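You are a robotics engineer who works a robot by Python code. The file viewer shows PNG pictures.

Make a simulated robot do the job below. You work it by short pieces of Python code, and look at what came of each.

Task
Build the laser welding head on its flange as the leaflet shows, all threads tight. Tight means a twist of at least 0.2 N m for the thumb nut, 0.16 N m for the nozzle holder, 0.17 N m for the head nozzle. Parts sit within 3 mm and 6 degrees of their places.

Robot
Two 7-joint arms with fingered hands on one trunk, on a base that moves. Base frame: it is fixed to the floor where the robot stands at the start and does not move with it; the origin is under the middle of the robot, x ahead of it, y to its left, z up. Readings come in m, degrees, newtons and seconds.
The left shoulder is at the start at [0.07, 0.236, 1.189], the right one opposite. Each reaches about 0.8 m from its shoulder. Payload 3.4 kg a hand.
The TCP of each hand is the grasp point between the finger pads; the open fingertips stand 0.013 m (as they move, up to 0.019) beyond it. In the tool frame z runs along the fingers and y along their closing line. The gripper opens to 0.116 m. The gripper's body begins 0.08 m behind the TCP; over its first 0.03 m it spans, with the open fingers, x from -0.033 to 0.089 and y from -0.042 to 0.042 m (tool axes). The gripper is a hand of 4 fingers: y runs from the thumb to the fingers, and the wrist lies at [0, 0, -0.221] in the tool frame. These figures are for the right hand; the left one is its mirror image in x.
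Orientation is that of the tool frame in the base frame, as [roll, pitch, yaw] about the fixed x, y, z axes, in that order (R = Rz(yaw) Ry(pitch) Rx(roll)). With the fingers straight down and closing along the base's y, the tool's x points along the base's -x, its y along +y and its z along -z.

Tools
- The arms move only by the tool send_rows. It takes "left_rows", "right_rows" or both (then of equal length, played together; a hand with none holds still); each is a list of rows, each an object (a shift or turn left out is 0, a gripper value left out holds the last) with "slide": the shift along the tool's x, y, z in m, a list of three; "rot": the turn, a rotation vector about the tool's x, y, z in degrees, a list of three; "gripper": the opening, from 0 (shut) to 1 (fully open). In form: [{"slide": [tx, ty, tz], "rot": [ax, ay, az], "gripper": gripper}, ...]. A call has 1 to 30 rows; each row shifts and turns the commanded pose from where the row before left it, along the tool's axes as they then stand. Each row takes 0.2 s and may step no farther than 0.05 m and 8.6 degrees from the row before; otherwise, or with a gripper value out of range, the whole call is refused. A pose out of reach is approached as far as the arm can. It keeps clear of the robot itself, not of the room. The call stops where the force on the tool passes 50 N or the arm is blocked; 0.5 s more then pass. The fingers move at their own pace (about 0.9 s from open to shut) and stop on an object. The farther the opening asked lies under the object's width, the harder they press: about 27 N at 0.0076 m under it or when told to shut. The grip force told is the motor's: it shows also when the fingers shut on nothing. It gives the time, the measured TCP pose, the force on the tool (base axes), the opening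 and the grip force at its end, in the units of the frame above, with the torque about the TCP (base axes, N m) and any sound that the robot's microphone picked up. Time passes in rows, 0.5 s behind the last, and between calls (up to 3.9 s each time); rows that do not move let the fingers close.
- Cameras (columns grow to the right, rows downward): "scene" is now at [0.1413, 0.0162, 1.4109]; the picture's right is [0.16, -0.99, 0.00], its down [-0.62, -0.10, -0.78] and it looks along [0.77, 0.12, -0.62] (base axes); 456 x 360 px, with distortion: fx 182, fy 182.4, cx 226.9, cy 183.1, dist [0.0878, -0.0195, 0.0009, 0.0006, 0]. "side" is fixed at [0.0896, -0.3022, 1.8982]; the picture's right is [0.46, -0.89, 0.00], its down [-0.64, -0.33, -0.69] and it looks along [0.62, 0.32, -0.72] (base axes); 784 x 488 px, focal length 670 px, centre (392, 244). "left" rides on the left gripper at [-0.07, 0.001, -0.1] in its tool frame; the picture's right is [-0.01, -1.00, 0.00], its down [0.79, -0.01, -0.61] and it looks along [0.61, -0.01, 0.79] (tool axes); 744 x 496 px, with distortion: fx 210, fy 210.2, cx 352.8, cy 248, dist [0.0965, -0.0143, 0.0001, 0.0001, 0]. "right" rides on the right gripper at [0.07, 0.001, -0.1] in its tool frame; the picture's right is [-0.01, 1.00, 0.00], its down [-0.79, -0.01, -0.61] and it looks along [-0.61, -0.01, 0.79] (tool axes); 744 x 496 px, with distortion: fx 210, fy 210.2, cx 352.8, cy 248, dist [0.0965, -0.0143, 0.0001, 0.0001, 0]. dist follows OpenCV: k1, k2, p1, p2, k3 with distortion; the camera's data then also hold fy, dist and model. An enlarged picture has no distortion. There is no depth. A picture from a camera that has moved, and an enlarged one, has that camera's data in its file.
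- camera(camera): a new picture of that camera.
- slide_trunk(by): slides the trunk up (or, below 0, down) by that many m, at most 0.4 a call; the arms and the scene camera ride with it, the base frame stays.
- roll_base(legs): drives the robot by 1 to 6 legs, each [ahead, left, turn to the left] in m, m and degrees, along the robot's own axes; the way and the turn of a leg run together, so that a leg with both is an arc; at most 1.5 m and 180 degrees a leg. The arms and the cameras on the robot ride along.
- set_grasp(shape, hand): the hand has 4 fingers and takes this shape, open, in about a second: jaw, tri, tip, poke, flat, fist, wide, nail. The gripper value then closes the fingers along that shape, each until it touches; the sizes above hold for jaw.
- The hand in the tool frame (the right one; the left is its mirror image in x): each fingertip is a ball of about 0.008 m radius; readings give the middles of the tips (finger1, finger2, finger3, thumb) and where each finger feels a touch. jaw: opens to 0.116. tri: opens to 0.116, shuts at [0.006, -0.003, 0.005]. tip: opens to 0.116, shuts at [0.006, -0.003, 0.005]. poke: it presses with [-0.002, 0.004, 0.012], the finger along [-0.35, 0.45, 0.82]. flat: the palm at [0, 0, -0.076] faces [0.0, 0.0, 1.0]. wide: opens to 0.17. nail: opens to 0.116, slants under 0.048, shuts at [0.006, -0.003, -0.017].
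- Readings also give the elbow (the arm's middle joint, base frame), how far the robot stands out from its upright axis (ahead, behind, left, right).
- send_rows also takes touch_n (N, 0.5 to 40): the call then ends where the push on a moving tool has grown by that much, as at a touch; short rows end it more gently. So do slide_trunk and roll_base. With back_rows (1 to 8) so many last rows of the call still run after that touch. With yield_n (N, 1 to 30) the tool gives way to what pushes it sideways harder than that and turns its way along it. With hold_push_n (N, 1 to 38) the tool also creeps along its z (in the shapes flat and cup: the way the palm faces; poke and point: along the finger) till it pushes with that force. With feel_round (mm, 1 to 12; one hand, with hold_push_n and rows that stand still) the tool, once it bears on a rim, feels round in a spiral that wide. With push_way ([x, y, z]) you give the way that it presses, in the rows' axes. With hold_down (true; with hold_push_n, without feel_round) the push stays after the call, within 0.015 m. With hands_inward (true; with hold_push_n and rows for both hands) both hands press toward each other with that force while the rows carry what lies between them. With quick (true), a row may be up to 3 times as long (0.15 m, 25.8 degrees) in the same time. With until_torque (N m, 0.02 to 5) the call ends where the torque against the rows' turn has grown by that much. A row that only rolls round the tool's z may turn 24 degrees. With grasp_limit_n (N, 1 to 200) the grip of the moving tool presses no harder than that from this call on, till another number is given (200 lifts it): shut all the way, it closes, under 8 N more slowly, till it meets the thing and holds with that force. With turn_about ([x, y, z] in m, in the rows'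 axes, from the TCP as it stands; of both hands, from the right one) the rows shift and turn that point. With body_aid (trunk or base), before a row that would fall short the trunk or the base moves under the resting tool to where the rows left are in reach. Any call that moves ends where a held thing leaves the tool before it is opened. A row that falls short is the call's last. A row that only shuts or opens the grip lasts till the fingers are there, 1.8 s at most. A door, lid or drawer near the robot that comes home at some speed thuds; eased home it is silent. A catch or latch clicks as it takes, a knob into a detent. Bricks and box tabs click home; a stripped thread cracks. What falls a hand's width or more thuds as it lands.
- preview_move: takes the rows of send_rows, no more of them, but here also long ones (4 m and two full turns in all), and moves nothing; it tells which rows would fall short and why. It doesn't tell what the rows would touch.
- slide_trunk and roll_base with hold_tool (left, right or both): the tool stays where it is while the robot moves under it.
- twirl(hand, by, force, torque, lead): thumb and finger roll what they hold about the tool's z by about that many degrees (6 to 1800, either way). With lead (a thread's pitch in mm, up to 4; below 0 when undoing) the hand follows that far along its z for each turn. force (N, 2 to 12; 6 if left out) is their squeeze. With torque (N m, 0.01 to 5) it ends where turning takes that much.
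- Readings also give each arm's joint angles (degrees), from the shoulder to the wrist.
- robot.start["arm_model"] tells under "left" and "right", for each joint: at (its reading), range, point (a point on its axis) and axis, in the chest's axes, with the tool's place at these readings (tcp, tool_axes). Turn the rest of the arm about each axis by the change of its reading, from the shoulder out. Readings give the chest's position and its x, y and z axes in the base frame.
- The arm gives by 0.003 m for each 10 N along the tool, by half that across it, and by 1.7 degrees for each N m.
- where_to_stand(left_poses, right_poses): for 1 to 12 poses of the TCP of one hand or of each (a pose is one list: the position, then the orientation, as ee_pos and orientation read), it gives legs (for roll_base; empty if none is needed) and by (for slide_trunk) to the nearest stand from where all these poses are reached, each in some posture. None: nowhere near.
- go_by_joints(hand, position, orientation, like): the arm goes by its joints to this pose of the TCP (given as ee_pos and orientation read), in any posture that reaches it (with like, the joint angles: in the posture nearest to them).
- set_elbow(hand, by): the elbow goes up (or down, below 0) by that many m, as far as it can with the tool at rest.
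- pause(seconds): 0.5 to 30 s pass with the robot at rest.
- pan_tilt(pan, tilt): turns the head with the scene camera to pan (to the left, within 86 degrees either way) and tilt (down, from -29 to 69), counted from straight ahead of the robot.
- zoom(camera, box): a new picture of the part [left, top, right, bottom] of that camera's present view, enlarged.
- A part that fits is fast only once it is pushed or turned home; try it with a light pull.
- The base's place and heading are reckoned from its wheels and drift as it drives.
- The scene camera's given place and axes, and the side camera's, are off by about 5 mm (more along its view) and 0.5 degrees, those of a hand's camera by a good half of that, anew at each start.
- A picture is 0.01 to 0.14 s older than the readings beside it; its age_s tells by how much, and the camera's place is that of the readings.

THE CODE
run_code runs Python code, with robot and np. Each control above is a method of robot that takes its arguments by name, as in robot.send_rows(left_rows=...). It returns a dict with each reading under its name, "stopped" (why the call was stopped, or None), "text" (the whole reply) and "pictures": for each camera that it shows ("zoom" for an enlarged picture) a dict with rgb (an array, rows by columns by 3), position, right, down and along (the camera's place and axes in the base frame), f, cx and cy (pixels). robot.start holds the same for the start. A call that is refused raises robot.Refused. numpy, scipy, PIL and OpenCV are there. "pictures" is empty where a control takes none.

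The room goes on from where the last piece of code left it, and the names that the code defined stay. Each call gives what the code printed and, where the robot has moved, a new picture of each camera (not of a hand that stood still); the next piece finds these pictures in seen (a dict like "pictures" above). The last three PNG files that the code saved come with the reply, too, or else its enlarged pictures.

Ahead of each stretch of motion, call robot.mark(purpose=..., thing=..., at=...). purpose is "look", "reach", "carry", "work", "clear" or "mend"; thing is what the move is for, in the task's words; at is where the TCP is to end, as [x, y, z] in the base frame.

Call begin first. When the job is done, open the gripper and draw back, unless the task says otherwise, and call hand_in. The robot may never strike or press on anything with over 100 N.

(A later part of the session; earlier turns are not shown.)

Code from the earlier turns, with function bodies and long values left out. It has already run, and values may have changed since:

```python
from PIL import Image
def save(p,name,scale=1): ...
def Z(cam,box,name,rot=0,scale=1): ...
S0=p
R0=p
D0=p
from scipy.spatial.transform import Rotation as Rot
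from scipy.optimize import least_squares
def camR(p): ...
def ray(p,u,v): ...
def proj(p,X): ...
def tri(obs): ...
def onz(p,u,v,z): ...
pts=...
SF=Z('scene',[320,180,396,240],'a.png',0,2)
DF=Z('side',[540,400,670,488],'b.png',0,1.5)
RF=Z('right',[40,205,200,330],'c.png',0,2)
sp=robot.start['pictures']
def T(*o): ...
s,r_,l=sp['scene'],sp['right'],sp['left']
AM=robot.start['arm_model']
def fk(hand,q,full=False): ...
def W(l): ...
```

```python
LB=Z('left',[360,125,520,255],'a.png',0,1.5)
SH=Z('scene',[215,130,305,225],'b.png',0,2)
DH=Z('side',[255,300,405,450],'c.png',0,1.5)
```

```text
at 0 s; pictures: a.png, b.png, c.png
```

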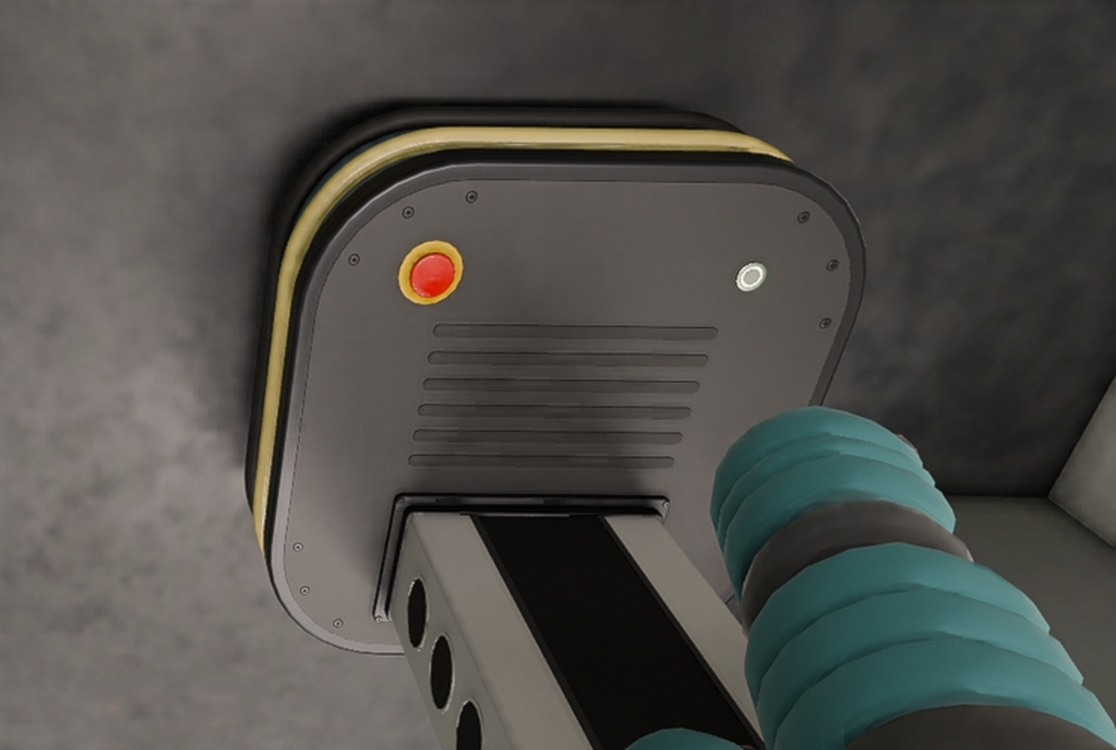

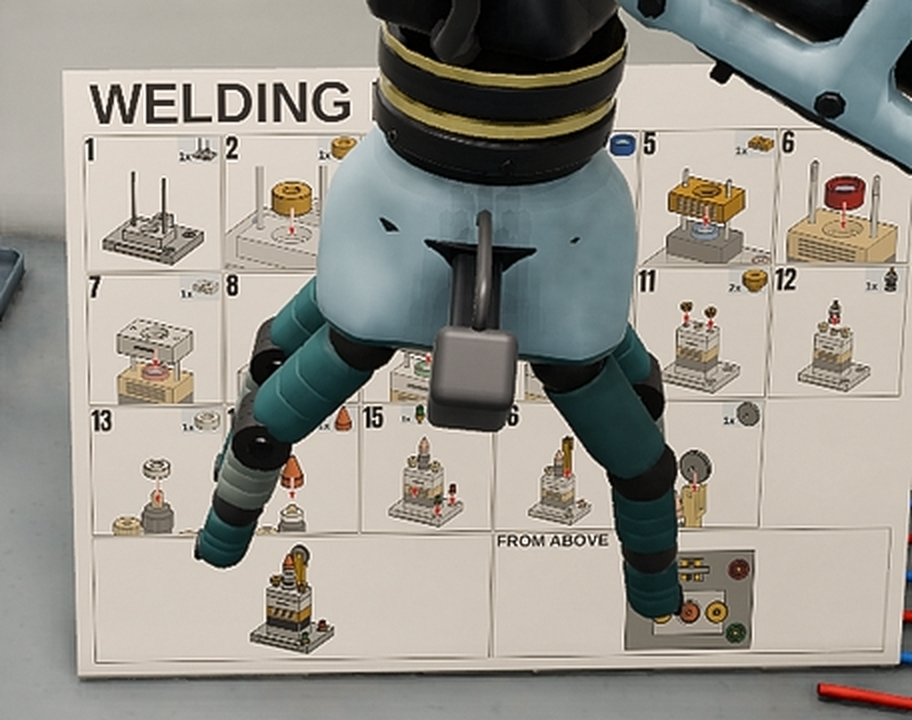

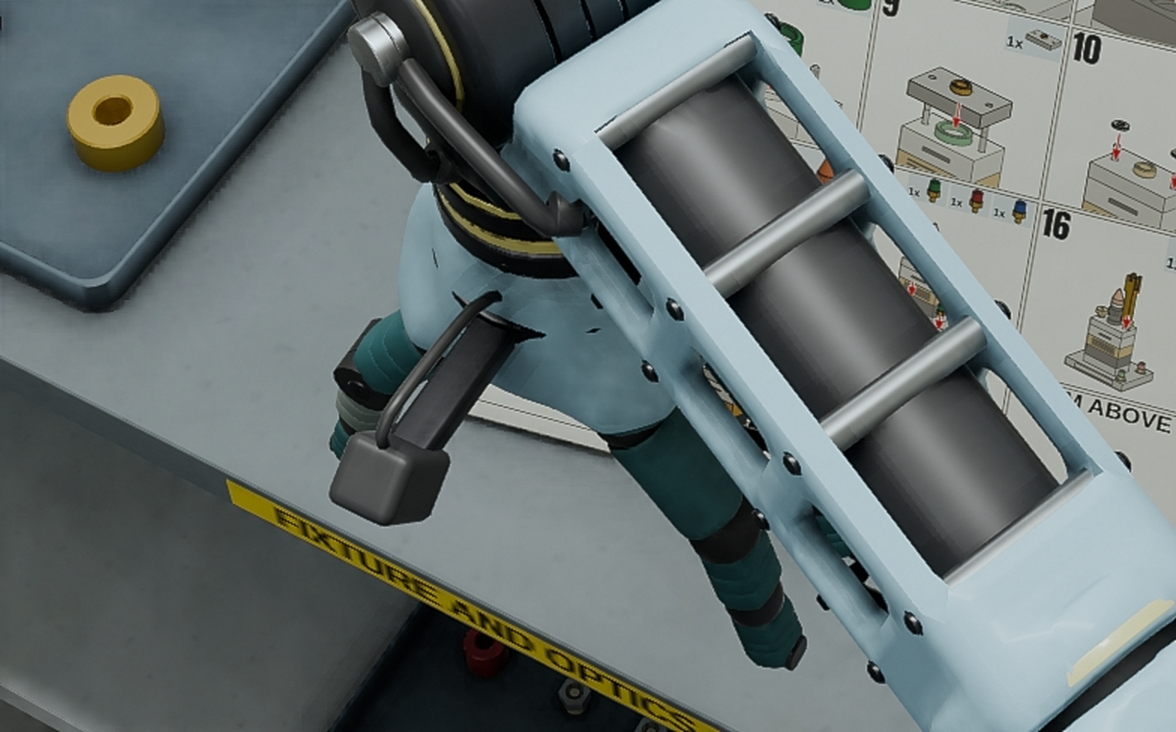

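```python
for z in (0.2,0.24,0.26,0.28,0.3):
    print(z,onz(LB,471/1.5,197/1.5,z),onz(LB,803/1.5,216/1.5,z),onz(LB,353/1.5,259/1.5,z),onz(LB,825/1.5,323/1.5,z))
z=0.27
for u,v in [(600,152),(440,153),(370,195),(310,260),(268,560),(300,630),(360,655),(800,168),(845,205),(866,260),(410,513),(660,517),(392,620)]: print(u,v,onz(LB,u/1.5,v/1.5,z))
print('bumper')
for u,v in [(560,105),(420,106),(340,140),(285,225),(247,480),(690,112)]: print(u,v,onz(LB,u/1.5,v/1.5,0.04),onz(LB,u/1.5,v/1.5,0.08))
# shelf overhead: on wall x=0.99
for u,v in [(878,93),(303,87)]:
    o,d=ray(s,u/3,v/3); print('bracket tip',o+d*(0.985-o[0])/d[0])
o,d=ray(sp['side'],570,38)
for x in (0.75,0.8,0.85): print('shelf corner',o+d*(x-o[0])/d[0])
```

```text
0.2 [0.1735 0.0838 0.2   ] [ 0.1619 -0.1758  0.2   ] [0.1259 0.1672 0.2   ] [ 0.0781 -0.2249  0.2   ]
0.24 [0.1843 0.0964 0.24  ] [ 0.1731 -0.1528  0.24  ] [0.1385 0.1764 0.24  ] [ 0.0926 -0.1999  0.24  ]
0.26 [0.1896 0.1027 0.26  ] [ 0.1787 -0.1413  0.26  ] [0.1449 0.1811 0.26  ] [ 0.0999 -0.1874  0.26  ]
0.28 [0.195 0.109 0.28 ] [ 0.1843 -0.1298  0.28  ] [0.1512 0.1857 0.28  ] [ 0.1072 -0.1749  0.28  ]
0.3 [0.2004 0.1153 0.3   ] [ 0.1899 -0.1183  0.3   ] [0.1575 0.1903 0.3   ] [ 0.1145 -0.1624  0.3   ]
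600 152 [0.2232 0.0221 0.27  ]
440 153 [0.2215 0.1336 0.27  ]
370 195 [0.193 0.178 0.27 ]
310 260 [0.147  0.2148 0.27  ]
268 560 [-0.1073  0.218   0.27  ]
300 630 [-0.1791  0.1816  0.27  ]
360 655 [-0.2058  0.1238  0.27  ]
800 168 [ 0.214  -0.1214  0.27  ]
845 205 [ 0.1893 -0.1628  0.27  ]
866 260 [ 0.1508 -0.1933  0.27  ]
410 513 [-0.0609  0.1042  0.27  ]
660 517 [-0.0627 -0.1059  0.27  ]
392 620 [-0.1677  0.1012  0.27  ]
bumper
560 105 [ 0.2063 -0.0269  0.04  ] [ 0.2144 -0.0122  0.08  ]
420 106 [0.2044 0.0923 0.04  ] [0.2126 0.1029 0.08  ]
340 140 [0.1767 0.1566 0.04  ] [0.1859 0.165  0.08  ]
285 225 [0.1049 0.1959 0.04  ] [0.1165 0.2029 0.08  ]
247 480 [-0.149   0.2051  0.04  ] [-0.1286  0.2118  0.08  ]
690 112 [ 0.2019 -0.1395  0.04  ] [ 0.2101 -0.1209  0.08  ]
bracket tip [ 0.985  -0.0709  1.4082]
bracket tip [0.985  0.6309 1.4069]
shelf corner [ 0.75   -0.1724  1.5407]
shelf corner [ 0.8    -0.1626  1.5136]
shelf corner [ 0.85   -0.1527  1.4865]
at 0 s; pictures: none, as the robot has not moved
```

```python
def adj(p,d):
    q=dict(p); Rd=Rot.from_rotvec(d[:3]).as_matrix()
    for k in ('right','down','along'): q[k]=Rd@np.array(p[k])
    q['position']=np.array(p['position'])+d[3:]; return q
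obs=[]
for k,o in pts.items():
    for c,p,q in zip((0,1,2),(S0,R0,D0),o):
        if q: obs.append((k,c,p,q[0]/2,q[1]/2))
fl={'rodLtop':[(0,SF,2,556,151),(2,DF,1.5,594,209),(1,RF,2,652,826)],
'rodRtop':[(2,DF,1.5,978,306),(1,RF,2,351,869)],
'rodRbase':[(0,SF,2,606,421),(2,DF,1.5,822,594),(1,RF,2,805,480)],
'rodLbase':[(0,SF,2,392,424),(2,DF,1.5,466,499)],
'pblue':[(0,SF,2,207,345),(2,DF,1.5,348,280)],
'pred':[(0,SF,2,555,340),(2,DF,1.5,936,432),(1,RF,2,934,587)],
'pgreen':[(0,SF,2,708,530),(1,RF,2,699,360)],
'cFR':[(0,SF,2,810,580),(1,RF,2,571,309)],
'cBR':[(0,SF,2,568,290),(2,DF,1.5,1030,354),(1,RF,2,938,652)],
'cBL':[(0,SF,2,122,297),(2,DF,1.5,272,161)],
'cFL':[(0,SF,2,302,590),(2,DF,1.5,202,699)],
'bFL':[(0,SF,2,411,494),(2,DF,1.5,406,616),(1,RF,2,1003,347)],
'bFR':[(0,SF,2,691,489),(1,RF,2,684,401)],
'bBL':[(0,SF,2,315,359),(2,DF,1.5,432,365)],
'sBL':[(0,SF,2,347,255),(2,DF,1.5,603,214)],
'sBR':[(0,SF,2,436,255),(2,DF,1.5,746,247)],
'sFL':[(0,SF,2,390,317),(2,DF,1.5,590,335)],
'sFR':[(0,SF,2,480,316),(2,DF,1.5,738,372)],
'leafTL':[(0,SH,2,62,70),(2,D0,2,1237,405)],
}
for k,o in fl.items():
    for c,p,sc,u,v in o: obs.append((k,c,p,u/sc,v/sc))
names=list(dict.fromkeys(o[0] for o in obs))
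X0=np.array([tri([(p,u,v) for k,c,p,u,v in obs if k==n])[0] for n in names])
sig=[(0.5,5),(0.3,3),(0.5,5)]
def res(x):
    X=x[18:].reshape(-1,3); r=[]
    for k,c,p,u,v in obs:
        r+=list((proj(adj(p,x[6*c:6*c+6]),X[names.index(k)])[0]-[u,v])/0.7)
    for c in range(3): r+=list(np.degrees(x[6*c:6*c+3])/sig[c][0])+list(x[6*c+3:6*c+6]*1000/sig[c][1])
    g=lambda n:X[names.index(n)][2]
    for a,b in [('pblue','pred'),('pblue','pgreen'),('pblue','cFR'),('pblue','cBR'),('pblue','cBL'),('pblue','cFL'),('red','green'),('red','blue'),('wash1','wash2'),('nut1','nut2'),('fitb','fitr'),('fitb','fitg'),('rodLtop','rodRtop')]: r.append((g(a)-g(b))/0.0003)
    return np.array(r)
sol=least_squares(res,np.r_[np.zeros(18),X0.ravel()],loss='soft_l1',x_scale=0.01)
CA=sol.x[:18].reshape(3,6); print(np.c_[np.degrees(CA[:,:3]),CA[:,3:]*1000]); print(np.sqrt(np.mean(sol.fun**2)))
P1=dict(zip(names,sol.x[18:].reshape(-1,3)))
for k in names: print(k,P1[k])
dd=lambda a,b:round(np.linalg.norm(P1[a]-P1[b])*1000,1)
print(dd('rodLtop','rodRtop'),dd('rodLbase','rodRbase'),dd('rodLtop','rodLbase'),dd('cFL','cFR'),dd('cFL','cBL'),dd('bFL','bFR'),dd('bFL','bBL'),dd('goldh1','goldh2'),dd('coverh1','coverh2'))
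```

```text
[[ 0.2248  0.1405  0.257   7.1713 -1.3267 -5.3425]
 [ 0.0655  0.0919 -0.05   -0.234   0.379   0.9643]
 [ 0.2559 -0.1178  0.0569 -4.7755  0.2382  1.1282]]
0.5868716453673287
goldring [0.6447 0.3369 0.8696]
green [0.5963 0.4025 0.8684]
red [0.6585 0.4287 0.8683]
blue [0.8199 0.5882 0.8683]
nozzletip [0.7484 0.4792 0.8869]
holdertip [0.6891 0.4829 0.9123]
ceramic [0.7527 0.5239 0.8619]
wash1 [0.6383 0.5503 0.8627]
wash2 [0.6372 0.4998 0.8627]
nut1 [0.759  0.6443 0.8687]
nut2 [0.9426 0.4685 0.8687]
fitb [0.715  0.6629 0.8866]
fitr [0.7137 0.6125 0.8866]
fitg [0.7945 0.661  0.8866]
coverboss [0.656  0.6232 0.876 ]
coverh1 [0.6505 0.6569 0.8682]
coverh2 [0.6632 0.5926 0.8678]
goldh1 [0.809  0.4908 0.878 ]
goldh2 [0.8751 0.4842 0.8775]
whiteh1 [0.7532 0.3919 0.8781]
whiteh2 [0.7677 0.3272 0.8772]
blackh1 [0.9153 0.4098 0.8757]
blackh2 [0.9052 0.3446 0.8753]
armtop [0.9012 0.6504 1.0419]
rodLtop [ 0.6739 -0.3511  0.9979]
rodRtop [ 0.686  -0.4161  0.9981]
rodRbase [ 0.6866 -0.4169  0.8864]
rodLbase [ 0.6737 -0.3514  0.8876]
pblue [ 0.7214 -0.3183  0.8665]
pred [ 0.7425 -0.4313  0.8665]
pgreen [ 0.6653 -0.4454  0.8666]
cFR [ 0.65   -0.4663  0.8665]
cBR [ 0.7679 -0.4443  0.8665]
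cBL [ 0.7403 -0.2966  0.8665]
cFL [ 0.6229 -0.3188  0.8664]
bFL [ 0.6462 -0.3479  0.8866]
bFR [ 0.6619 -0.4302  0.8866]
bBL [ 0.699  -0.3378  0.8863]
sBL [ 0.7432 -0.3588  0.8918]
sBR [ 0.7472 -0.3857  0.8942]
sFL [ 0.7164 -0.3634  0.8913]
sFR [ 0.7213 -0.391   0.892 ]
leafTL [0.7461 0.1853 1.1143]
66.1 66.8 110.3 150.0 119.5 83.8 53.7 66.5 65.6
at 0 s; pictures: none, as the robot has not moved
```

```python
from scipy.ndimage import map_coordinates, gaussian_filter
from PIL import ImageDraw
def zoom_at(cam,X,half=None,base=None,fix=None):
    """6x zoom centred on world point X"""
    b=base if base is not None else robot.camera(camera=cam)['pictures'][cam]
    H,Wd=b['rgb'].shape[:2]
    u,v=proj(b,X)[0]
    hw=half if half else Wd/12; hh=hw*H/Wd
    u=min(max(u,hw),Wd-hw); v=min(max(v,hh),H-hh)
    p=robot.zoom(camera=cam,box=[float(u-hw),float(v-hh),float(u+hw),float(v+hh)])['pictures']['zoom']
    p['cam']=cam
    return adj(p,fix) if fix is not None else p
def basis(a):
    a=np.array(a,float);a/=np.linalg.norm(a)
    e=np.cross(a,[0,1,0]) if abs(a[1])<0.9 else np.cross(a,[1,0,0]); e/=np.linalg.norm(e); return e,np.cross(a,e),a
def circ(c,r,cam,a0=0,a1=360,ax=(0,0,1),n=None):
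    """arc; angle 0 = toward the camera"""
    c=np.array(c,float);a=np.array(ax,float);a=a/np.linalg.norm(a)
    e=np.array(cam['position'])-c; e=e-a*(e@a); e/=np.linalg.norm(e); f=np.cross(a,e)
    n=n or max(4,int(abs(a1-a0)/6)); t=np.radians(np.linspace(a0,a1,n))
    return c+r*(np.outer(np.cos(t),e)+np.outer(np.sin(t),f))
def seg(a,b,n=14,m=0.08):
    t=np.linspace(m,1-m,n)[:,None]; return np.array(a)*(1-t)+np.array(b)*t
def sil(c0,c1,r,cam,n=8,r1=None,m=0.1):
    c0=np.array(c0,float);c1=np.array(c1,float);a=c1-c0;a/=np.linalg.norm(a);r1=r if r1 is None else r1
    e=np.array(cam['position'])-c0; e=e-a*(e@a); D=np.linalg.norm(e); e/=D; f=np.cross(a,e)
    cs=min(r/D,0.99); sn=np.sqrt(1-cs*cs)
    return [seg(c0+r*(cs*e+s_*sn*f),c1+r1*(cs*e+s_*sn*f),n,m) for s_ in (1,-1)]
def _img(p):
    if '_g' not in p: p['_g']=np.stack([gaussian_filter(np.sqrt(p['rgb'][...,i].astype(float)+8)*16,0.8) for i in range(3)])
    return p['_g']
def fit(pics,model,x0,sig,ws=(14,8,4,2.5),thr=2.5,verbose=True):
    """model(x,cam)->list of polylines; sig: prior sigma for each param (0 = fixed)"""
    x0=np.array(x0,float);sig=np.array(sig,float);fr=sig>0;x=x0.copy()
    for w in ws:
        M=[]
        for p in pics:
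            g=_img(p);H,Wd=g.shape[1:];cs=model(x,p)
            uv=[proj(p,c) for c in cs]; tg=np.vstack([np.gradient(q,axis=0) for q in uv]); uv=np.vstack(uv)
            nn=np.c_[-tg[:,1],tg[:,0]]; nn/=np.linalg.norm(nn,axis=1)[:,None]+1e-12
            s_=np.arange(-w-1,w+1.01,0.5); pr=0
            for o in (-1.5,0,1.5):
                Q=uv[:,None,:]+s_[None,:,None]*nn[:,None,:]+o*np.c_[nn[:,1],-nn[:,0]][:,None,:]
                pr=pr+np.stack([map_coordinates(g[i],[Q[...,1]-0.5,Q[...,0]-0.5],order=1,mode='nearest') for i in range(3)])/3
            gr=np.linalg.norm(pr[...,2:]-pr[...,:-2],axis=0)/np.sqrt(3); s2=s_[1:-1]
            pk=np.zeros_like(gr,bool); pk[:,1:-1]=(gr[:,1:-1]>=gr[:,:-2])&(gr[:,1:-1]>gr[:,2:])
            sc=np.where(pk&(gr>thr),np.sqrt(gr)*np.exp(-0.5*(s2/(0.8*w))**2),0)
            j=np.clip(sc.argmax(1),1,len(s2)-2); i=np.arange(len(j))
            ok=(sc.max(1)>0)&(uv[:,0]>3)&(uv[:,0]<Wd-3)&(uv[:,1]>3)&(uv[:,1]<H-3)
            if 'mask' in p:
                ok&=p['mask'][np.clip(uv[:,1].astype(int),0,H-1),np.clip(uv[:,0].astype(int),0,Wd-1)]
            a,b,c=gr[i,j-1],gr[i,j],gr[i,j+1]; off=s2[j]+0.5*np.clip(0.5*(a-c)/(a-2*b+c-1e-9),-1,1)
            M.append((p,uv+off[:,None]*nn,nn,ok))
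        def rs(y):
            xx=x0.copy();xx[fr]=x0[fr]+y*sig[fr]
            return np.concatenate([(((proj(p,np.vstack(model(xx,p)))-tq)*nn).sum(1))[ok] for p,tq,nn,ok in M]+[y*0.7])
        so=least_squares(rs,(x[fr]-x0[fr])/sig[fr],loss='cauchy',f_scale=max(0.7,w/5),diff_step=None,max_nfev=25)
        x=x0.copy();x[fr]=x0[fr]+so.x*sig[fr]
    r=so.fun[:-fr.sum()]; nt=sum(len(m[3]) for m in M)
    if verbose: print('  fit: inl %d/%d med %.2f px'%((abs(r)<1.2).sum(),nt,np.median(abs(r))))
    return x
def over(p,curves,scale=1,col=(255,0,255),crop=None,pad=40):
    im=Image.fromarray(p['rgb']).resize((int(p['rgb'].shape[1]*scale),int(p['rgb'].shape[0]*scale)),Image.LANCZOS);d=ImageDraw.Draw(im)
    al=[]
    for c in curves:
        for u,v in proj(p,c)*scale: d.ellipse([u-1,v-1,u+0.5,v+0.5],fill=col); al.append((u,v))
    if crop and al:
        al=np.array(al); im=im.crop((max(0,int(al[:,0].min()-pad)),max(0,int(al[:,1].min()-pad)),min(im.width,int(al[:,0].max()+pad)),min(im.height,int(al[:,1].max()+pad))))
    return im
def sheet(ims,name,maxw=1500):
    x=y=rowh=0;pos=[];Wd=0
    for im in ims:
        if x+im.width>maxw and x>0: x=0;y+=rowh+4;rowh=0
        pos.append((x,y));x+=im.width+4;rowh=max(rowh,im.height);Wd=max(Wd,x)
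    S=Image.new('RGB',(Wd,y+rowh),(255,255,255))
    for im,q in zip(ims,pos): S.paste(im,q)
    S.save(name)
EZ=np.array([0,0,1.])
def ringmodel(x,cam):
    c=x[:3];R,h,ri=x[3:6];ch=0.0005
    return [circ(c-EZ*ch*0.5,R-ch*0.5,cam,95,265),circ(c-EZ*(h-ch*0.5),R-ch*0.5,cam,-80,80),circ(c,ri,cam,-85,85)]+sil(c,c-EZ*h,R,cam)
ims=[];DIM={}
for k,x0 in [('goldring',(0.016,0.016,0.006)),('red',(0.016,0.016,0.012)),('blue',(0.016,0.016,0.012)),('green',(0.016,0.016,0.012)),('ceramic',(0.011,0.008,0.0045)),('nut1',(0.012,0.008,0.003)),('nut2',(0.012,0.008,0.003)),('wash1',(0.007,0.002,0.003))]:
    p=zoom_at('side',P1[k],base=adj(sp['side'],CA[2]),fix=CA[2])
    c=P1[k]-(EZ*0.003 if k=='wash1' else 0)
    x=fit([p],ringmodel,np.r_[c,x0],[0.002,0.002,0,0.003,0.004,0.003]);print(k,x*1000);DIM[k]=x
    ims.append(over(p,ringmodel(x,p),2,crop=True))
sheet(ims,'a.png')
```

```text
fit: inl 94/98 med 0.25 px
goldring [645.1029 336.818  869.5682  17.9799  17.2121   7.5918]
  fit: inl 71/98 med 0.45 px
red [656.5953 426.4075 868.3422  17.8483  11.602    9.012 ]
  fit: inl 73/98 med 0.35 px
blue [818.1004 586.8265 868.2956  17.8042  12.6814   8.9347]
  fit: inl 53/98 med 0.82 px
green [594.9658 400.3146 868.3911  15.7628  16.4828  10.9967]
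  fit: inl 92/98 med 0.14 px
ceramic [753.0953 524.9165 861.8942  11.9861   8.4885   5.6105]
  fit: inl 98/98 med 0.11 px
nut1 [759.3091 644.8851 868.6908  12.8162   9.6661   3.6905]
  fit: inl 98/98 med 0.12 px
nut2 [943.4097 469.6028 868.6741  12.8468   9.6562   3.6859]
  fit: inl 96/98 med 0.16 px
wash1 [638.6894 551.2036 859.6682   8.0292   1.124    3.7935]
at 0 s; pictures: a.png
```

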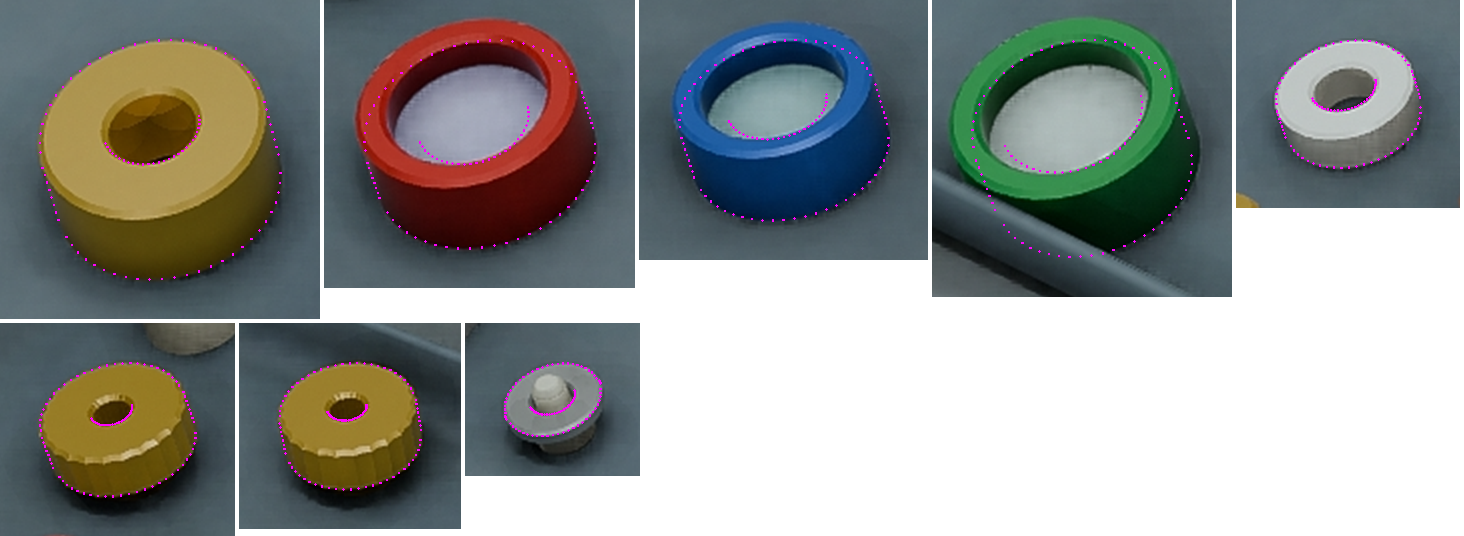

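```python
from scipy.spatial.transform import Slerp
from scipy.interpolate import PchipInterpolator
ST=dict(robot.start); LOG=[]
def rd(r,h): return Rot.from_euler('xyz',r[h+'_orientation'],degrees=True).as_matrix(),np.array(r[h+'_ee_pos'],float)
CMD={h:rd(ST,h) for h in ('left','right')}
RD=Rot.from_euler('xyz',[180,0,180],degrees=True).as_matrix()
CMD['left']=(RD.copy(),CMD['left'][1]); CMD['right']=(RD.copy(),CMD['right'][1])
GR={'left':1.0,'right':1.0}
def Rz(a): return Rot.from_euler('z',a,degrees=True).as_matrix()
def Ry(a): return Rot.from_euler('y',a,degrees=True).as_matrix()
def Rx(a): return Rot.from_euler('x',a,degrees=True).as_matrix()
def RL(az,tilt=0):
    """left hand: camera toward azimuth az; fingers tilted toward the camera side by tilt"""
    return Rz(az)@Ry(-tilt)@RD
def mkpath(h,wps,v=0.04,w=8.0,n=None,acc=3,start=None,rnd=0.03):
    """wps: list of (R,p[,grip]); smooth path, returns list of (R,p,g)"""
    R0_,p0=start if start else CMD[h]
    Rs=[R0_]+[q[0] for q in wps]; ps=[p0]+[np.array(q[1],float) for q in wps]; gs=[GR[h]]
    for q in wps: gs.append(q[2] if len(q)>2 and q[2] is not None else gs[-1])
    cost=[0]
    for i in range(len(wps)):
        a=np.degrees(Rot.from_matrix(Rs[i].T@Rs[i+1]).magnitude())
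        cost.append(cost[-1]+max(np.linalg.norm(ps[i+1]-ps[i])/v,a/w,1e-3))
    cost=np.array(cost);L=cost[-1]
    ss=np.linspace(0,L,800)
    P=np.stack([np.interp(ss,cost,np.array(ps)[:,k]) for k in range(3)],1)
    Q=Slerp(cost,Rot.from_matrix(Rs))(ss).as_quat()
    for i in range(1,len(Q)):
        if Q[i]@Q[i-1]<0: Q[i]*=-1
    k=int(min(rnd/v/L*800,150))
    if len(wps)>1 and k>1:
        def sm(A):
            B=np.vstack([2*A[0]-A[k:0:-1],A,2*A[-1]-A[-2:-k-2:-1]]); ker=np.hanning(2*k+1);ker/=ker.sum()
            return np.stack([np.convolve(B[:,j],ker,'valid') for j in range(A.shape[1])],1)
        P=sm(P);Q=sm(Q)
    N=n or max(1,int(np.ceil(L+min(acc,L)-1e-6)))
    a=min(acc,N/2); tt=np.linspace(0,N,N*20+1); vel=np.minimum(1,np.minimum(tt,N-tt)/a+0.12); sN=np.cumsum(vel); sN=(sN-sN[0])/(sN[-1]-sN[0])*L
    out=[]
    for s_ in sN[20::20]:
        q=np.array([np.interp(s_,ss,Q[:,j]) for j in range(4)])
        out.append((Rot.from_quat(q).as_matrix(),np.array([np.interp(s_,ss,P[:,j]) for j in range(3)]),float(np.interp(s_,cost,gs))))
    out[-1]=(Rs[-1],ps[-1],gs[-1]); return out
def torows(h,path,start=None):
    R,p=start if start else CMD[h]; rows=[]; g0=GR[h]
    for R2,p2,g in path:
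        row={'slide':[float(a) for a in R.T@(p2-p)],'rot':[float(a) for a in np.degrees(Rot.from_matrix(R.T@R2).as_rotvec())]}
        if abs(g-g0)>1e-6: row['gripper']=float(np.clip(g,0,1)); g0=g
        rows.append(row);R,p=R2,p2
    return rows
def report(r,hs=('left',)):
    print('t',r['time'],'stopped',r['stopped'])
    for h in hs:
        R,p=rd(r,h);Rc,pc=CMD[h]
        print(' ',h,p,'err',np.round((p-pc)*1000,1),np.round(np.degrees(Rot.from_matrix(R@Rc.T).as_rotvec()),2),'F',r[h+'_force'],'T',r[h+'_wrist_torque'],'gap',r[h+'_finger_gap'],r[h+'_gripper_force'],'\n   q',r[h+'_joint angles'],'elb',r[h+'_elbow'],'chest z',r['chest position'][2])
    known=('time','left_','right_','trunk','robot x','stands','chest','head pan')
    for ln in r['text'].split('\n'):
        if ln and not ln.startswith(known): print('  >',ln)
def upd(r):
    ST.update({k:v for k,v in r.items() if k!='pictures'}); LOG.append(r if not r.get('pictures') else {k:v for k,v in r.items() if k!='pictures'})
def run(left=None,right=None,quiet=False,**kw):
    paths={h:p for h,p in (('left',left),('right',right)) if p}
    N=len(next(iter(paths.values())))
    for i in range(0,N,30):
        a={h+'_rows':torows(h,p[i:i+30]) for h,p in paths.items()}
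        r=robot.send_rows(**a,**kw); upd(r)
        for h,p in paths.items():
            e=p[i:i+30][-1]; CMD[h]=(e[0],e[1]); GR[h]=e[2]
        if r['stopped']: break
    if not quiet or r['stopped']: report(r,list(paths))
    for h in paths:
        R,p=rd(r,h)
        if r['stopped'] or np.linalg.norm(p-CMD[h][1])>0.006 or kw.get('hold_push_n'):
            Rc=CMD[h][0] if np.degrees(Rot.from_matrix(R.T@CMD[h][0]).magnitude())<1.0 else R
            CMD[h]=(Rc,p)
    return r
def prev(left=None,right=None):
    a={h+'_rows':torows(h,p[:30]) for h,p in (('left',left),('right',right)) if p}
    r=robot.preview_move(**a); print('preview:',r['text'][:700]); return r
def chest():
    return np.array(ST['chest axes'],float).T,np.array(ST['chest position'],float)
def ik(h,R,p,q0,C=None,elbow=None):
    Rc,pc=C if C else chest(); Rt=Rc.T@R; pt=Rc.T@(p-pc); rg=np.array(AM[h]['range'],float)
    q0=np.clip(np.array(q0,float),rg[:,0]+0.5,rg[:,1]-0.5)
    def f(q):
        pos,Rq,P,A=fk(h,q,True)
        r=[(pos-pt)*1000,np.degrees(Rot.from_matrix(Rq@Rt.T).as_rotvec())*4,(q-q0)*0.02]
        if elbow is not None: r.append((Rc@P[3]+pc-elbow)*5)
        return np.concatenate(r)
    so=least_squares(f,q0,bounds=(rg[:,0],rg[:,1]),max_nfev=60); pos,Rq,P,A=fk(h,so.x,True)
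    return so.x,np.linalg.norm(so.fun[:6]),Rc@P[3]+pc
def simik(h,path,C=None,q=None,every=3):
    q=np.array(q if q is not None else ST[h+'_joint angles'],float)
    for i,(R,p,g) in enumerate(path):
        q,e,el=ik(h,R,p,q,C)
        if i%every==0 or i==len(path)-1 or e>2: print(i,np.round(p,3),np.round(q),'e%.1f'%e,'elb',np.round(el,2))
    return q
Dside=adj(D0,CA[2])
for u,v in [(898,935),(275,630),(750,208),(1090,708),(1232,385)]: print('tray rim',onz(Dside,u/2,v/2,0.865))
# right hand park (robot frame), camera on top
def RRpark(az,pitch):
    z=Rz(az)@Ry(pitch)@np.array([1,0,0.]);x=Rz(az)@Ry(pitch)@np.array([0,0,1.]);return np.c_[x,np.cross(z,x),z]
Rp=RRpark(40,-4); pp=np.array([0.358,-0.064,0.95])
print(np.degrees(Rot.from_matrix(RD.T@Rp).as_rotvec()))
pr=mkpath('right',[(Rp,pp)],w=8.2); print(len(pr)); simik('right',pr); prev(right=pr)
```

```text
tray rim [0.5761 0.2921 0.865 ]
tray rim [0.5814 0.6989 0.865 ]
tray rim [0.9676 0.6986 0.865 ]
tray rim [0.7328 0.2893 0.865 ]
tray rim [0.9687 0.3512 0.865 ]
[-108.1474   39.3624  100.8491]
22
0 [ 0.478 -0.005  1.1  ] [ 96.  12. -74.  77. -87. 107. 159.] e0.0 elb [ 0.34 -0.27  1.23]
3 [ 0.462 -0.013  1.08 ] [ 91.  25. -74.  90. -79.  93. 172.] e0.0 elb [ 0.33 -0.33  1.2 ]
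6 [ 0.443 -0.022  1.057] [ 116.   40. -111.  105.  -49.   55.  172.] e0.0 elb [ 0.28 -0.39  1.28]
9 [ 0.425 -0.031  1.034] [ 117.   52. -124.  119.  -41.   31.  172.] e0.0 elb [ 0.24 -0.44  1.26]
12 [ 0.406 -0.04   1.011] [ 103.   66. -122.  129.  -36.   13.  167.] e0.0 elb [ 0.2  -0.48  1.2 ]
15 [ 0.388 -0.049  0.987] [ 29.  73. -63. 135. -24.   2. 145.] e0.0 elb [ 0.13 -0.49  1.11]
18 [ 0.369 -0.058  0.964] [-27.  49. -23. 135. -28.   5. 134.] e0.0 elb [ 0.01 -0.43  1.01]
21 [ 0.358 -0.064  0.95 ] [-40.  30. -19. 133. -28.  11. 127.] e0.0 elb [-0.06 -0.37  0.99]
preview: every row is in reach
right fingertips at the last pose, as now bent (base frame): [[0.402, -0.113, 0.97], [0.404, -0.111, 0.932], [0.32, -0.01, 0.932], [0.318, -0.012, 0.97]]
at 0 s; pictures: scene, side
```

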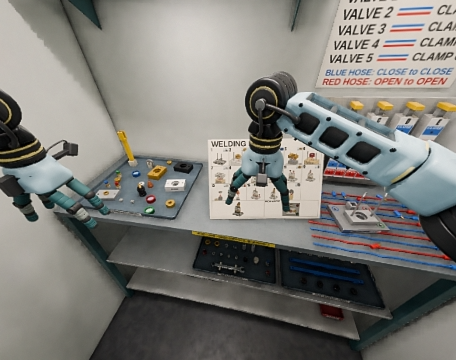

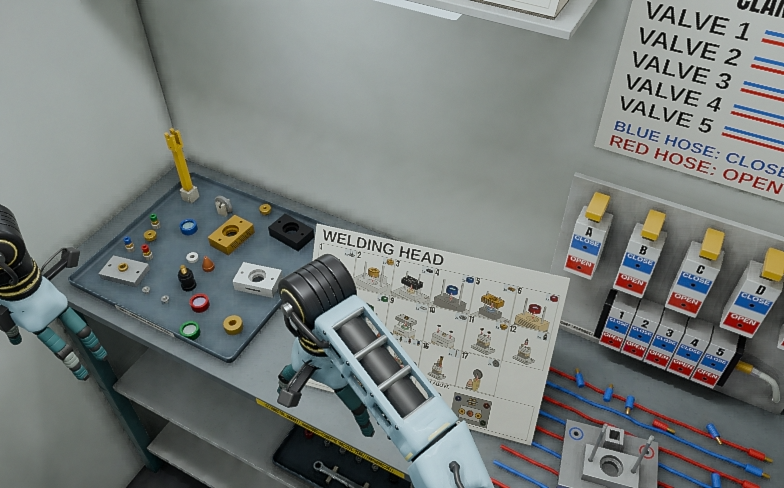

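```python
def jpath(h,q1,N,end=None,C=None):
    Rc,pc=C if C else chest(); q0=np.array(ST[h+'_joint angles'],float); q1=np.array(q1,float)
    F=lambda q:(lambda a:(Rc@a[1],Rc@a[0]+pc))(fk(h,q))
    Ra,pa=F(q0);Rb,pb=F(q1); Re,pe=end if end else (Rb,pb)
    d0=(Rot.from_matrix(CMD[h][0]@Ra.T).as_rotvec(),CMD[h][1]-pa); d1=(Rot.from_matrix(Re@Rb.T).as_rotvec(),pe-pb)
    out=[]
    for i in range(1,N+1):
        t=i/N; s_=0.5*t+0.5*(3*t*t-2*t**3); R,p=F(q0+(q1-q0)*s_)
        R=Rot.from_rotvec(d0[0]*(1-s_)+d1[0]*s_).as_matrix()@R
        out.append((Rot.from_matrix(R).as_matrix(),p+d0[1]*(1-s_)+d1[1]*s_,GR[h]))
    return out
def steps(h,path):
    rows=torows(h,path); return max(np.linalg.norm(r['slide']) for r in rows),max(np.linalg.norm(r['rot']) for r in rows)
q1,e,el=ik('right',Rp,pp,[-40,30,-19,133,-28,11,127]); print(q1,e,el)
pr=jpath('right',q1,26,(Rp,pp)); print(steps('right',pr)); print(np.array([p for R,p,g in pr])[::3])
LP=np.array([0.019,0,0.005])
Rg=RL(30,60); Bc=np.array([0.645,0.337,0.865])
pre=Bc+np.array([-0.02,-0.012,0.05])-Rg@LP
pl=mkpath('left',[(Rg,pre,0.42)],n=26); print(steps('left',pl)); simik('left',pl,every=5)
prev(left=pl,right=pr)
```

```text
[-40.0475  30.3277 -18.7845 133.1425 -27.9603  11.0125 127.0857] 7.97462476173306e-05 [-0.0644 -0.3673  0.9882]
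(np.float64(0.02540094728984631), np.float64(9.145445840361555))
[[ 0.4705  0.007   1.0888]
 [ 0.4285  0.0492  1.048 ]
 [ 0.3739  0.0922  1.0294]
 [ 0.3334  0.1179  1.0418]
 [ 0.3269  0.1138  1.064 ]
 [ 0.3467  0.0808  1.0666]
 [ 0.3673  0.0318  1.0401]
 [ 0.372  -0.0173  0.9982]
 [ 0.3623 -0.055   0.9597]]
(np.float64(0.013192213610683247), np.float64(2.8066401983427722))
0 [0.376 0.397 1.096] [ 59.  84. -34. 113. -83. 114. -61.] e0.0 elb [0.12 0.51 1.19]
5 [0.426 0.384 1.064] [ 55.  82. -36. 117. -95. 101. -53.] e0.0 elb [0.13 0.5  1.18]
10 [0.48  0.369 1.029] [  52.   78.  -41.  120. -113.   90.  -42.] e0.0 elb [0.14 0.5  1.16]
15 [0.534 0.354 0.995] [  48.   69.  -47.  118. -135.   84.  -30.] e0.0 elb [0.17 0.48 1.13]
20 [0.588 0.339 0.96 ] [  46.   58.  -53.  110. -160.   79.  -19.] e0.0 elb [0.2  0.45 1.09]
25 [0.629 0.328 0.934] [  79.   51. -101.   99. -164.   72.   12.] e0.0 elb [0.26 0.43 1.15]
preview: every row is in reach
left fingertips at the last pose, as now bent (base frame): [[0.608, 0.39, 0.949], [0.591, 0.38, 0.916], [0.657, 0.266, 0.916], [0.674, 0.276, 0.949]]
right fingertips at the last pose, as now bent (base frame): [[0.403, -0.113, 0.97], [0.405, -0.111, 0.932], [0.32, -0.01, 0.932], [0.318, -0.012, 0.97]]
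at 0 s; pictures: scene, side
```

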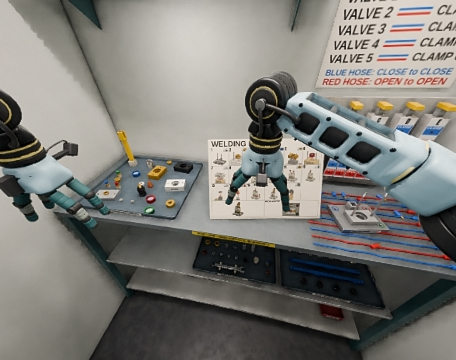

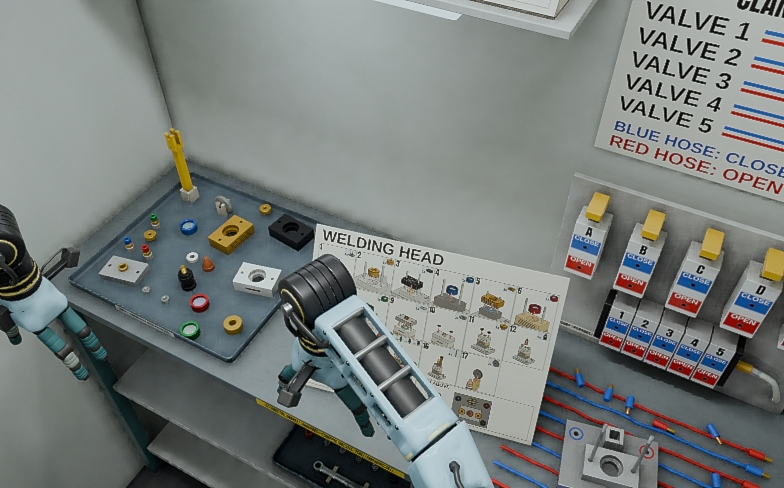

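```python
N=29
pj=jpath('right',q1,N,(Rp,pp)); p0=CMD['right'][1]
pr=[(R,p0+(pp-p0)*(0.5*((i+1)/N)+0.5*(3*((i+1)/N)**2-2*((i+1)/N)**3)),g) for i,(R,p,g) in enumerate(pj)]
print(steps('right',pr)); simik('right',pr,every=4)
Rg=RL(22,60); pre=Bc+np.array([-0.02,-0.008,0.05])-Rg@LP
pl=mkpath('left',[(Rg,pre,0.42)],n=N); simik('left',pl,every=7)
```

```text
(np.float64(0.008791968155942093), np.float64(8.203228817253011))
0 [ 0.477 -0.005  1.1  ] [ 95.  12. -73.  76. -86. 107. 155.] e0.0 elb [ 0.34 -0.27  1.22]
4 [ 0.464 -0.012  1.083] [ 85.  19. -65.  76. -75. 103. 144.] e0.0 elb [ 0.34 -0.3   1.18]
8 [ 0.447 -0.02   1.061] [ 69.  26. -56.  75. -60.  97. 134.] e0.0 elb [ 0.31 -0.33  1.11]
12 [ 0.427 -0.03   1.036] [ 46.  32. -47.  79. -43.  87. 128.] e0.0 elb [ 0.26 -0.36  1.03]
16 [ 0.406 -0.041  1.01 ] [ 19.  37. -38.  92. -28.  70. 123.] e0.0 elb [ 0.17 -0.39  0.98]
20 [ 0.386 -0.05   0.985] [ -8.  39. -29. 108. -18.  48. 118.] e0.0 elb [ 0.07 -0.4   0.97]
24 [ 0.37  -0.058  0.964] [-28.  36. -23. 123. -13.  27. 115.] e0.0 elb [-0.01 -0.39  0.98]
28 [ 0.358 -0.064  0.95 ] [-39.  33. -20. 133. -13.  10. 113.] e0.0 elb [-0.06 -0.38  0.99]
0 [0.376 0.398 1.096] [ 59.  84. -34. 113. -83. 114. -61.] e0.0 elb [0.12 0.51 1.19]
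7 [0.439 0.381 1.056] [ 54.  83. -37. 118. -97.  96. -53.] e0.0 elb [0.12 0.5  1.18]
14 [0.506 0.363 1.013] [  49.   77.  -43.  120. -120.   82.  -41.] e0.0 elb [0.15 0.5  1.15]
21 [0.574 0.346 0.97 ] [  44.   65.  -50.  114. -150.   73.  -27.] e0.0 elb [0.18 0.47 1.11]
28 [0.63  0.331 0.934] [  89.   55. -115.  102. -164.   61.   14.] e0.0 elb [0.25 0.44 1.18]
at 0 s; pictures: none, as the robot has not moved
```

```python
robot.mark(purpose='reach',thing='brass collar (step 2)',at=[float(a) for a in Bc-Rg@LP])
r=run(left=pl,right=pr)
print(r['left_fingertips'])
def campose(h='left'):
    p=robot.camera(camera=h)['pictures'][h]; p['cam']=h; return p
b=campose()
Rr,pr_=rd(r,'left'); print('cam in tool (reading)',Rr.T@(b['position']-pr_),'cmd',CMD['left'][0].T@(b['position']-CMD['left'][1])); print(camR(b)@Rr); print(camR(b)@CMD['left'][0])
p=zoom_at('left',P1['goldring'],base=b,half=75); save(p,'a.png'); PA=p
```

```text
t 7.3 stopped None
  left [0.6294 0.3289 0.9331] err [-0.4 -2.  -0.9] [0.06 0.13 0.17] F [0.0, 0.5, 0.1] T [-0.02, -0.01, -0.03] gap 0.0489 0.1 
   q [87.5, 55.0, -113.1, 102.0, -164.6, 62.3, 13.4] elb [0.2509, 0.4462, 1.1752] chest z 1.192
  right [ 0.3585 -0.064   0.952 ] err [0.5 0.  2. ] [-0.09  0.18  0.1 ] F [-0.1, -0.2, -0.6] T [-0.02, -0.03, 0.02] gap 0.116 0.1 
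   q [-37.8, 37.4, -22.6, 133.4, 12.7, 10.5, 89.3] elb [-0.0497, -0.3928, 0.9999] chest z 1.192
  > left joints allow a turn about the tool's z of: [200.0, -160.0]
  > right joints allow a turn about the tool's z of: [130.0, -340.0]
[[-0.0189, 0.0319, 0.0036], [0.0184, 0.0315, 0.0043], [0.0185, -0.0319, 0.0041], [-0.0191, -0.0311, 0.0037]]
cam in tool (reading) [-0.0712  0.0004 -0.0996] cmd [-0.07   -0.0017 -0.1   ]
[[-0.007  -1.     -0.0033]
 [ 0.7945 -0.0036 -0.6073]
 [ 0.6072 -0.007   0.7945]]
[[-0.007  -1.      0.0002]
 [ 0.7934 -0.0057 -0.6087]
 [ 0.6086 -0.0042  0.7934]]
at 7 s; pictures: scene, right, left, side, a.png
```

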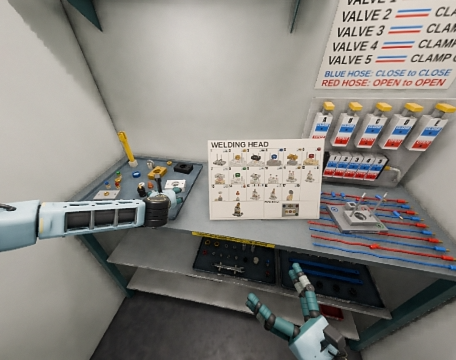

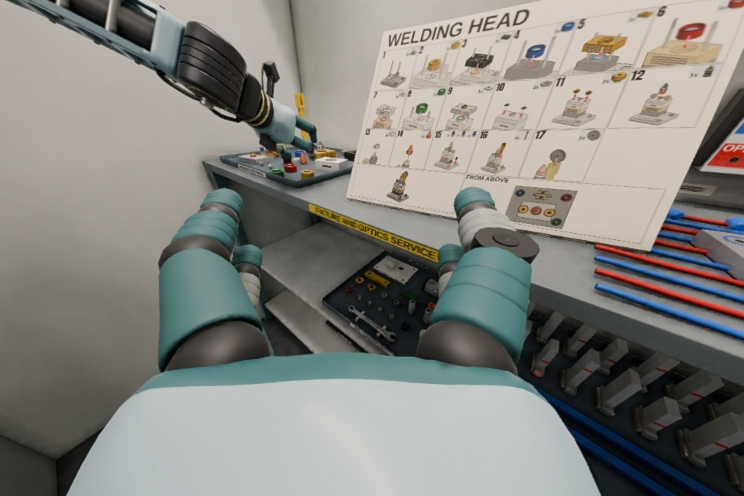

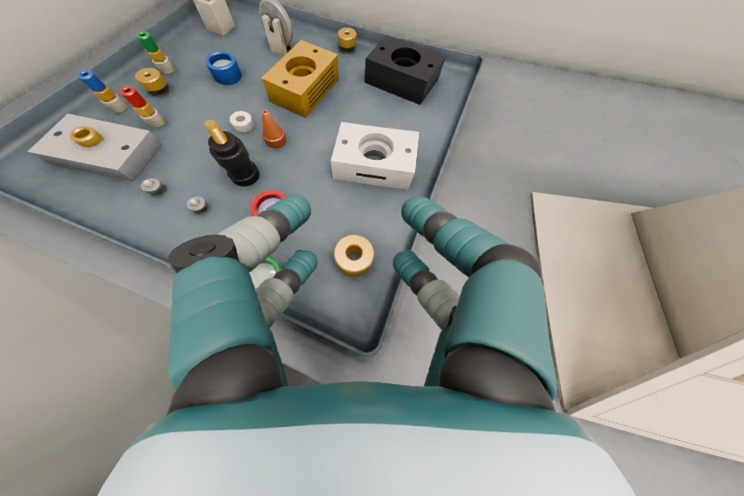

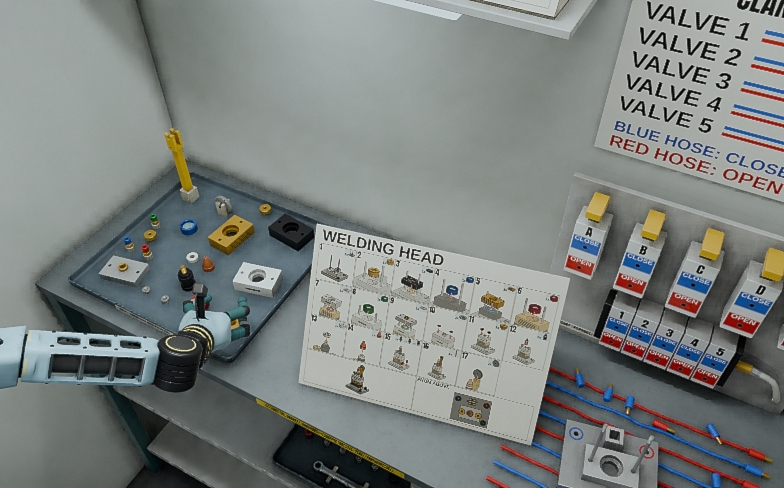

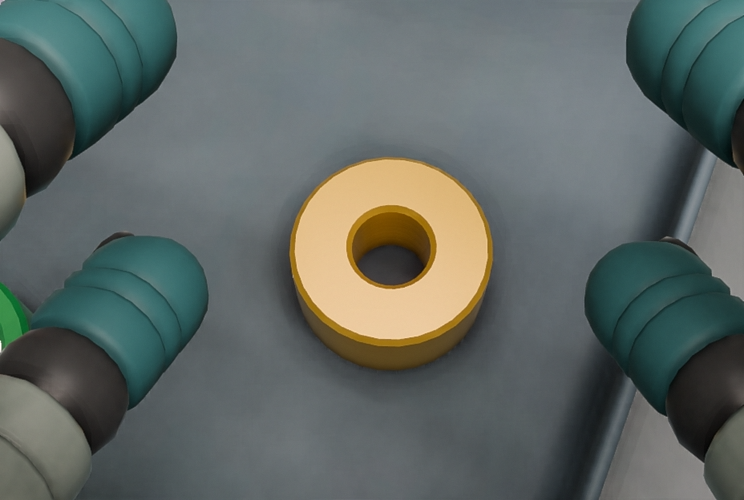

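```python
# nominal camera mount in the left tool frame (rows: right, down, along)
MR=Rot.from_matrix(np.array([[-0.008,-1.0,-0.001],[0.7937,-0.0055,-0.6083],[0.6082,-0.0057,0.7937]])).as_matrix(); MP=np.array([-0.070,0.001,-0.100])
def toolcam(p,d=None):
    q=dict(p); q['right'],q['down'],q['along']=MR; q['position']=MP.copy()
    return adj(q,d) if d is not None else q
tips=np.array([[-0.019,0.0317,0.004],[0.019,0.0317,0.004],[0.019,-0.0317,0.004],[-0.019,-0.0317,0.004]])
PT=robot.zoom(camera='left',box=[262,178,448,302])['pictures']['zoom']; PTt=toolcam(PT)
def sph(c,r,cam,dirv,a=75,n=25):
    e=np.array(cam['position'])-c;D=np.linalg.norm(e);e/=D; f=np.array(dirv,float);f=f-e*(f@e);f/=np.linalg.norm(f);g=np.cross(e,f)
    cs=r/D;sn=np.sqrt(1-cs*cs);t=np.radians(np.linspace(-a,a,n))
    return c+r*cs*e+r*sn*(np.outer(np.cos(t),f)+np.outer(np.sin(t),g))
def tipmodel(x,cam): return [sph(t+x[:3],x[3],cam,[0,-np.sign(t[1])*1.0,0.6],a=70) for t in tips]
x=fit([PTt],tipmodel,[0,0,0,0.008],[0.003,0.003,0.003,0.001],ws=(22,14,8,4,3));print(x*1000); XT=x
xr=fit([PA],ringmodel,np.r_[P1['goldring'],0.018,0.018,0.0075],[0.004,0.004,0.004,0,0.002,0.002],ws=(22,14,8,4,2.5));print(xr*1000)
sheet([over(PTt,tipmodel(XT,PTt),2),over(PA,ringmodel(xr,PA),2,crop=True)],'a.png')
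```

```text
fit: inl 64/100 med 0.80 px
[ 2.1952 -1.3627 -0.5785  7.1376]
  fit: inl 78/98 med 0.14 px
[648.494  334.5708 864.8629  18.      21.8005   8.2179]
at 7 s; pictures: a.png
```

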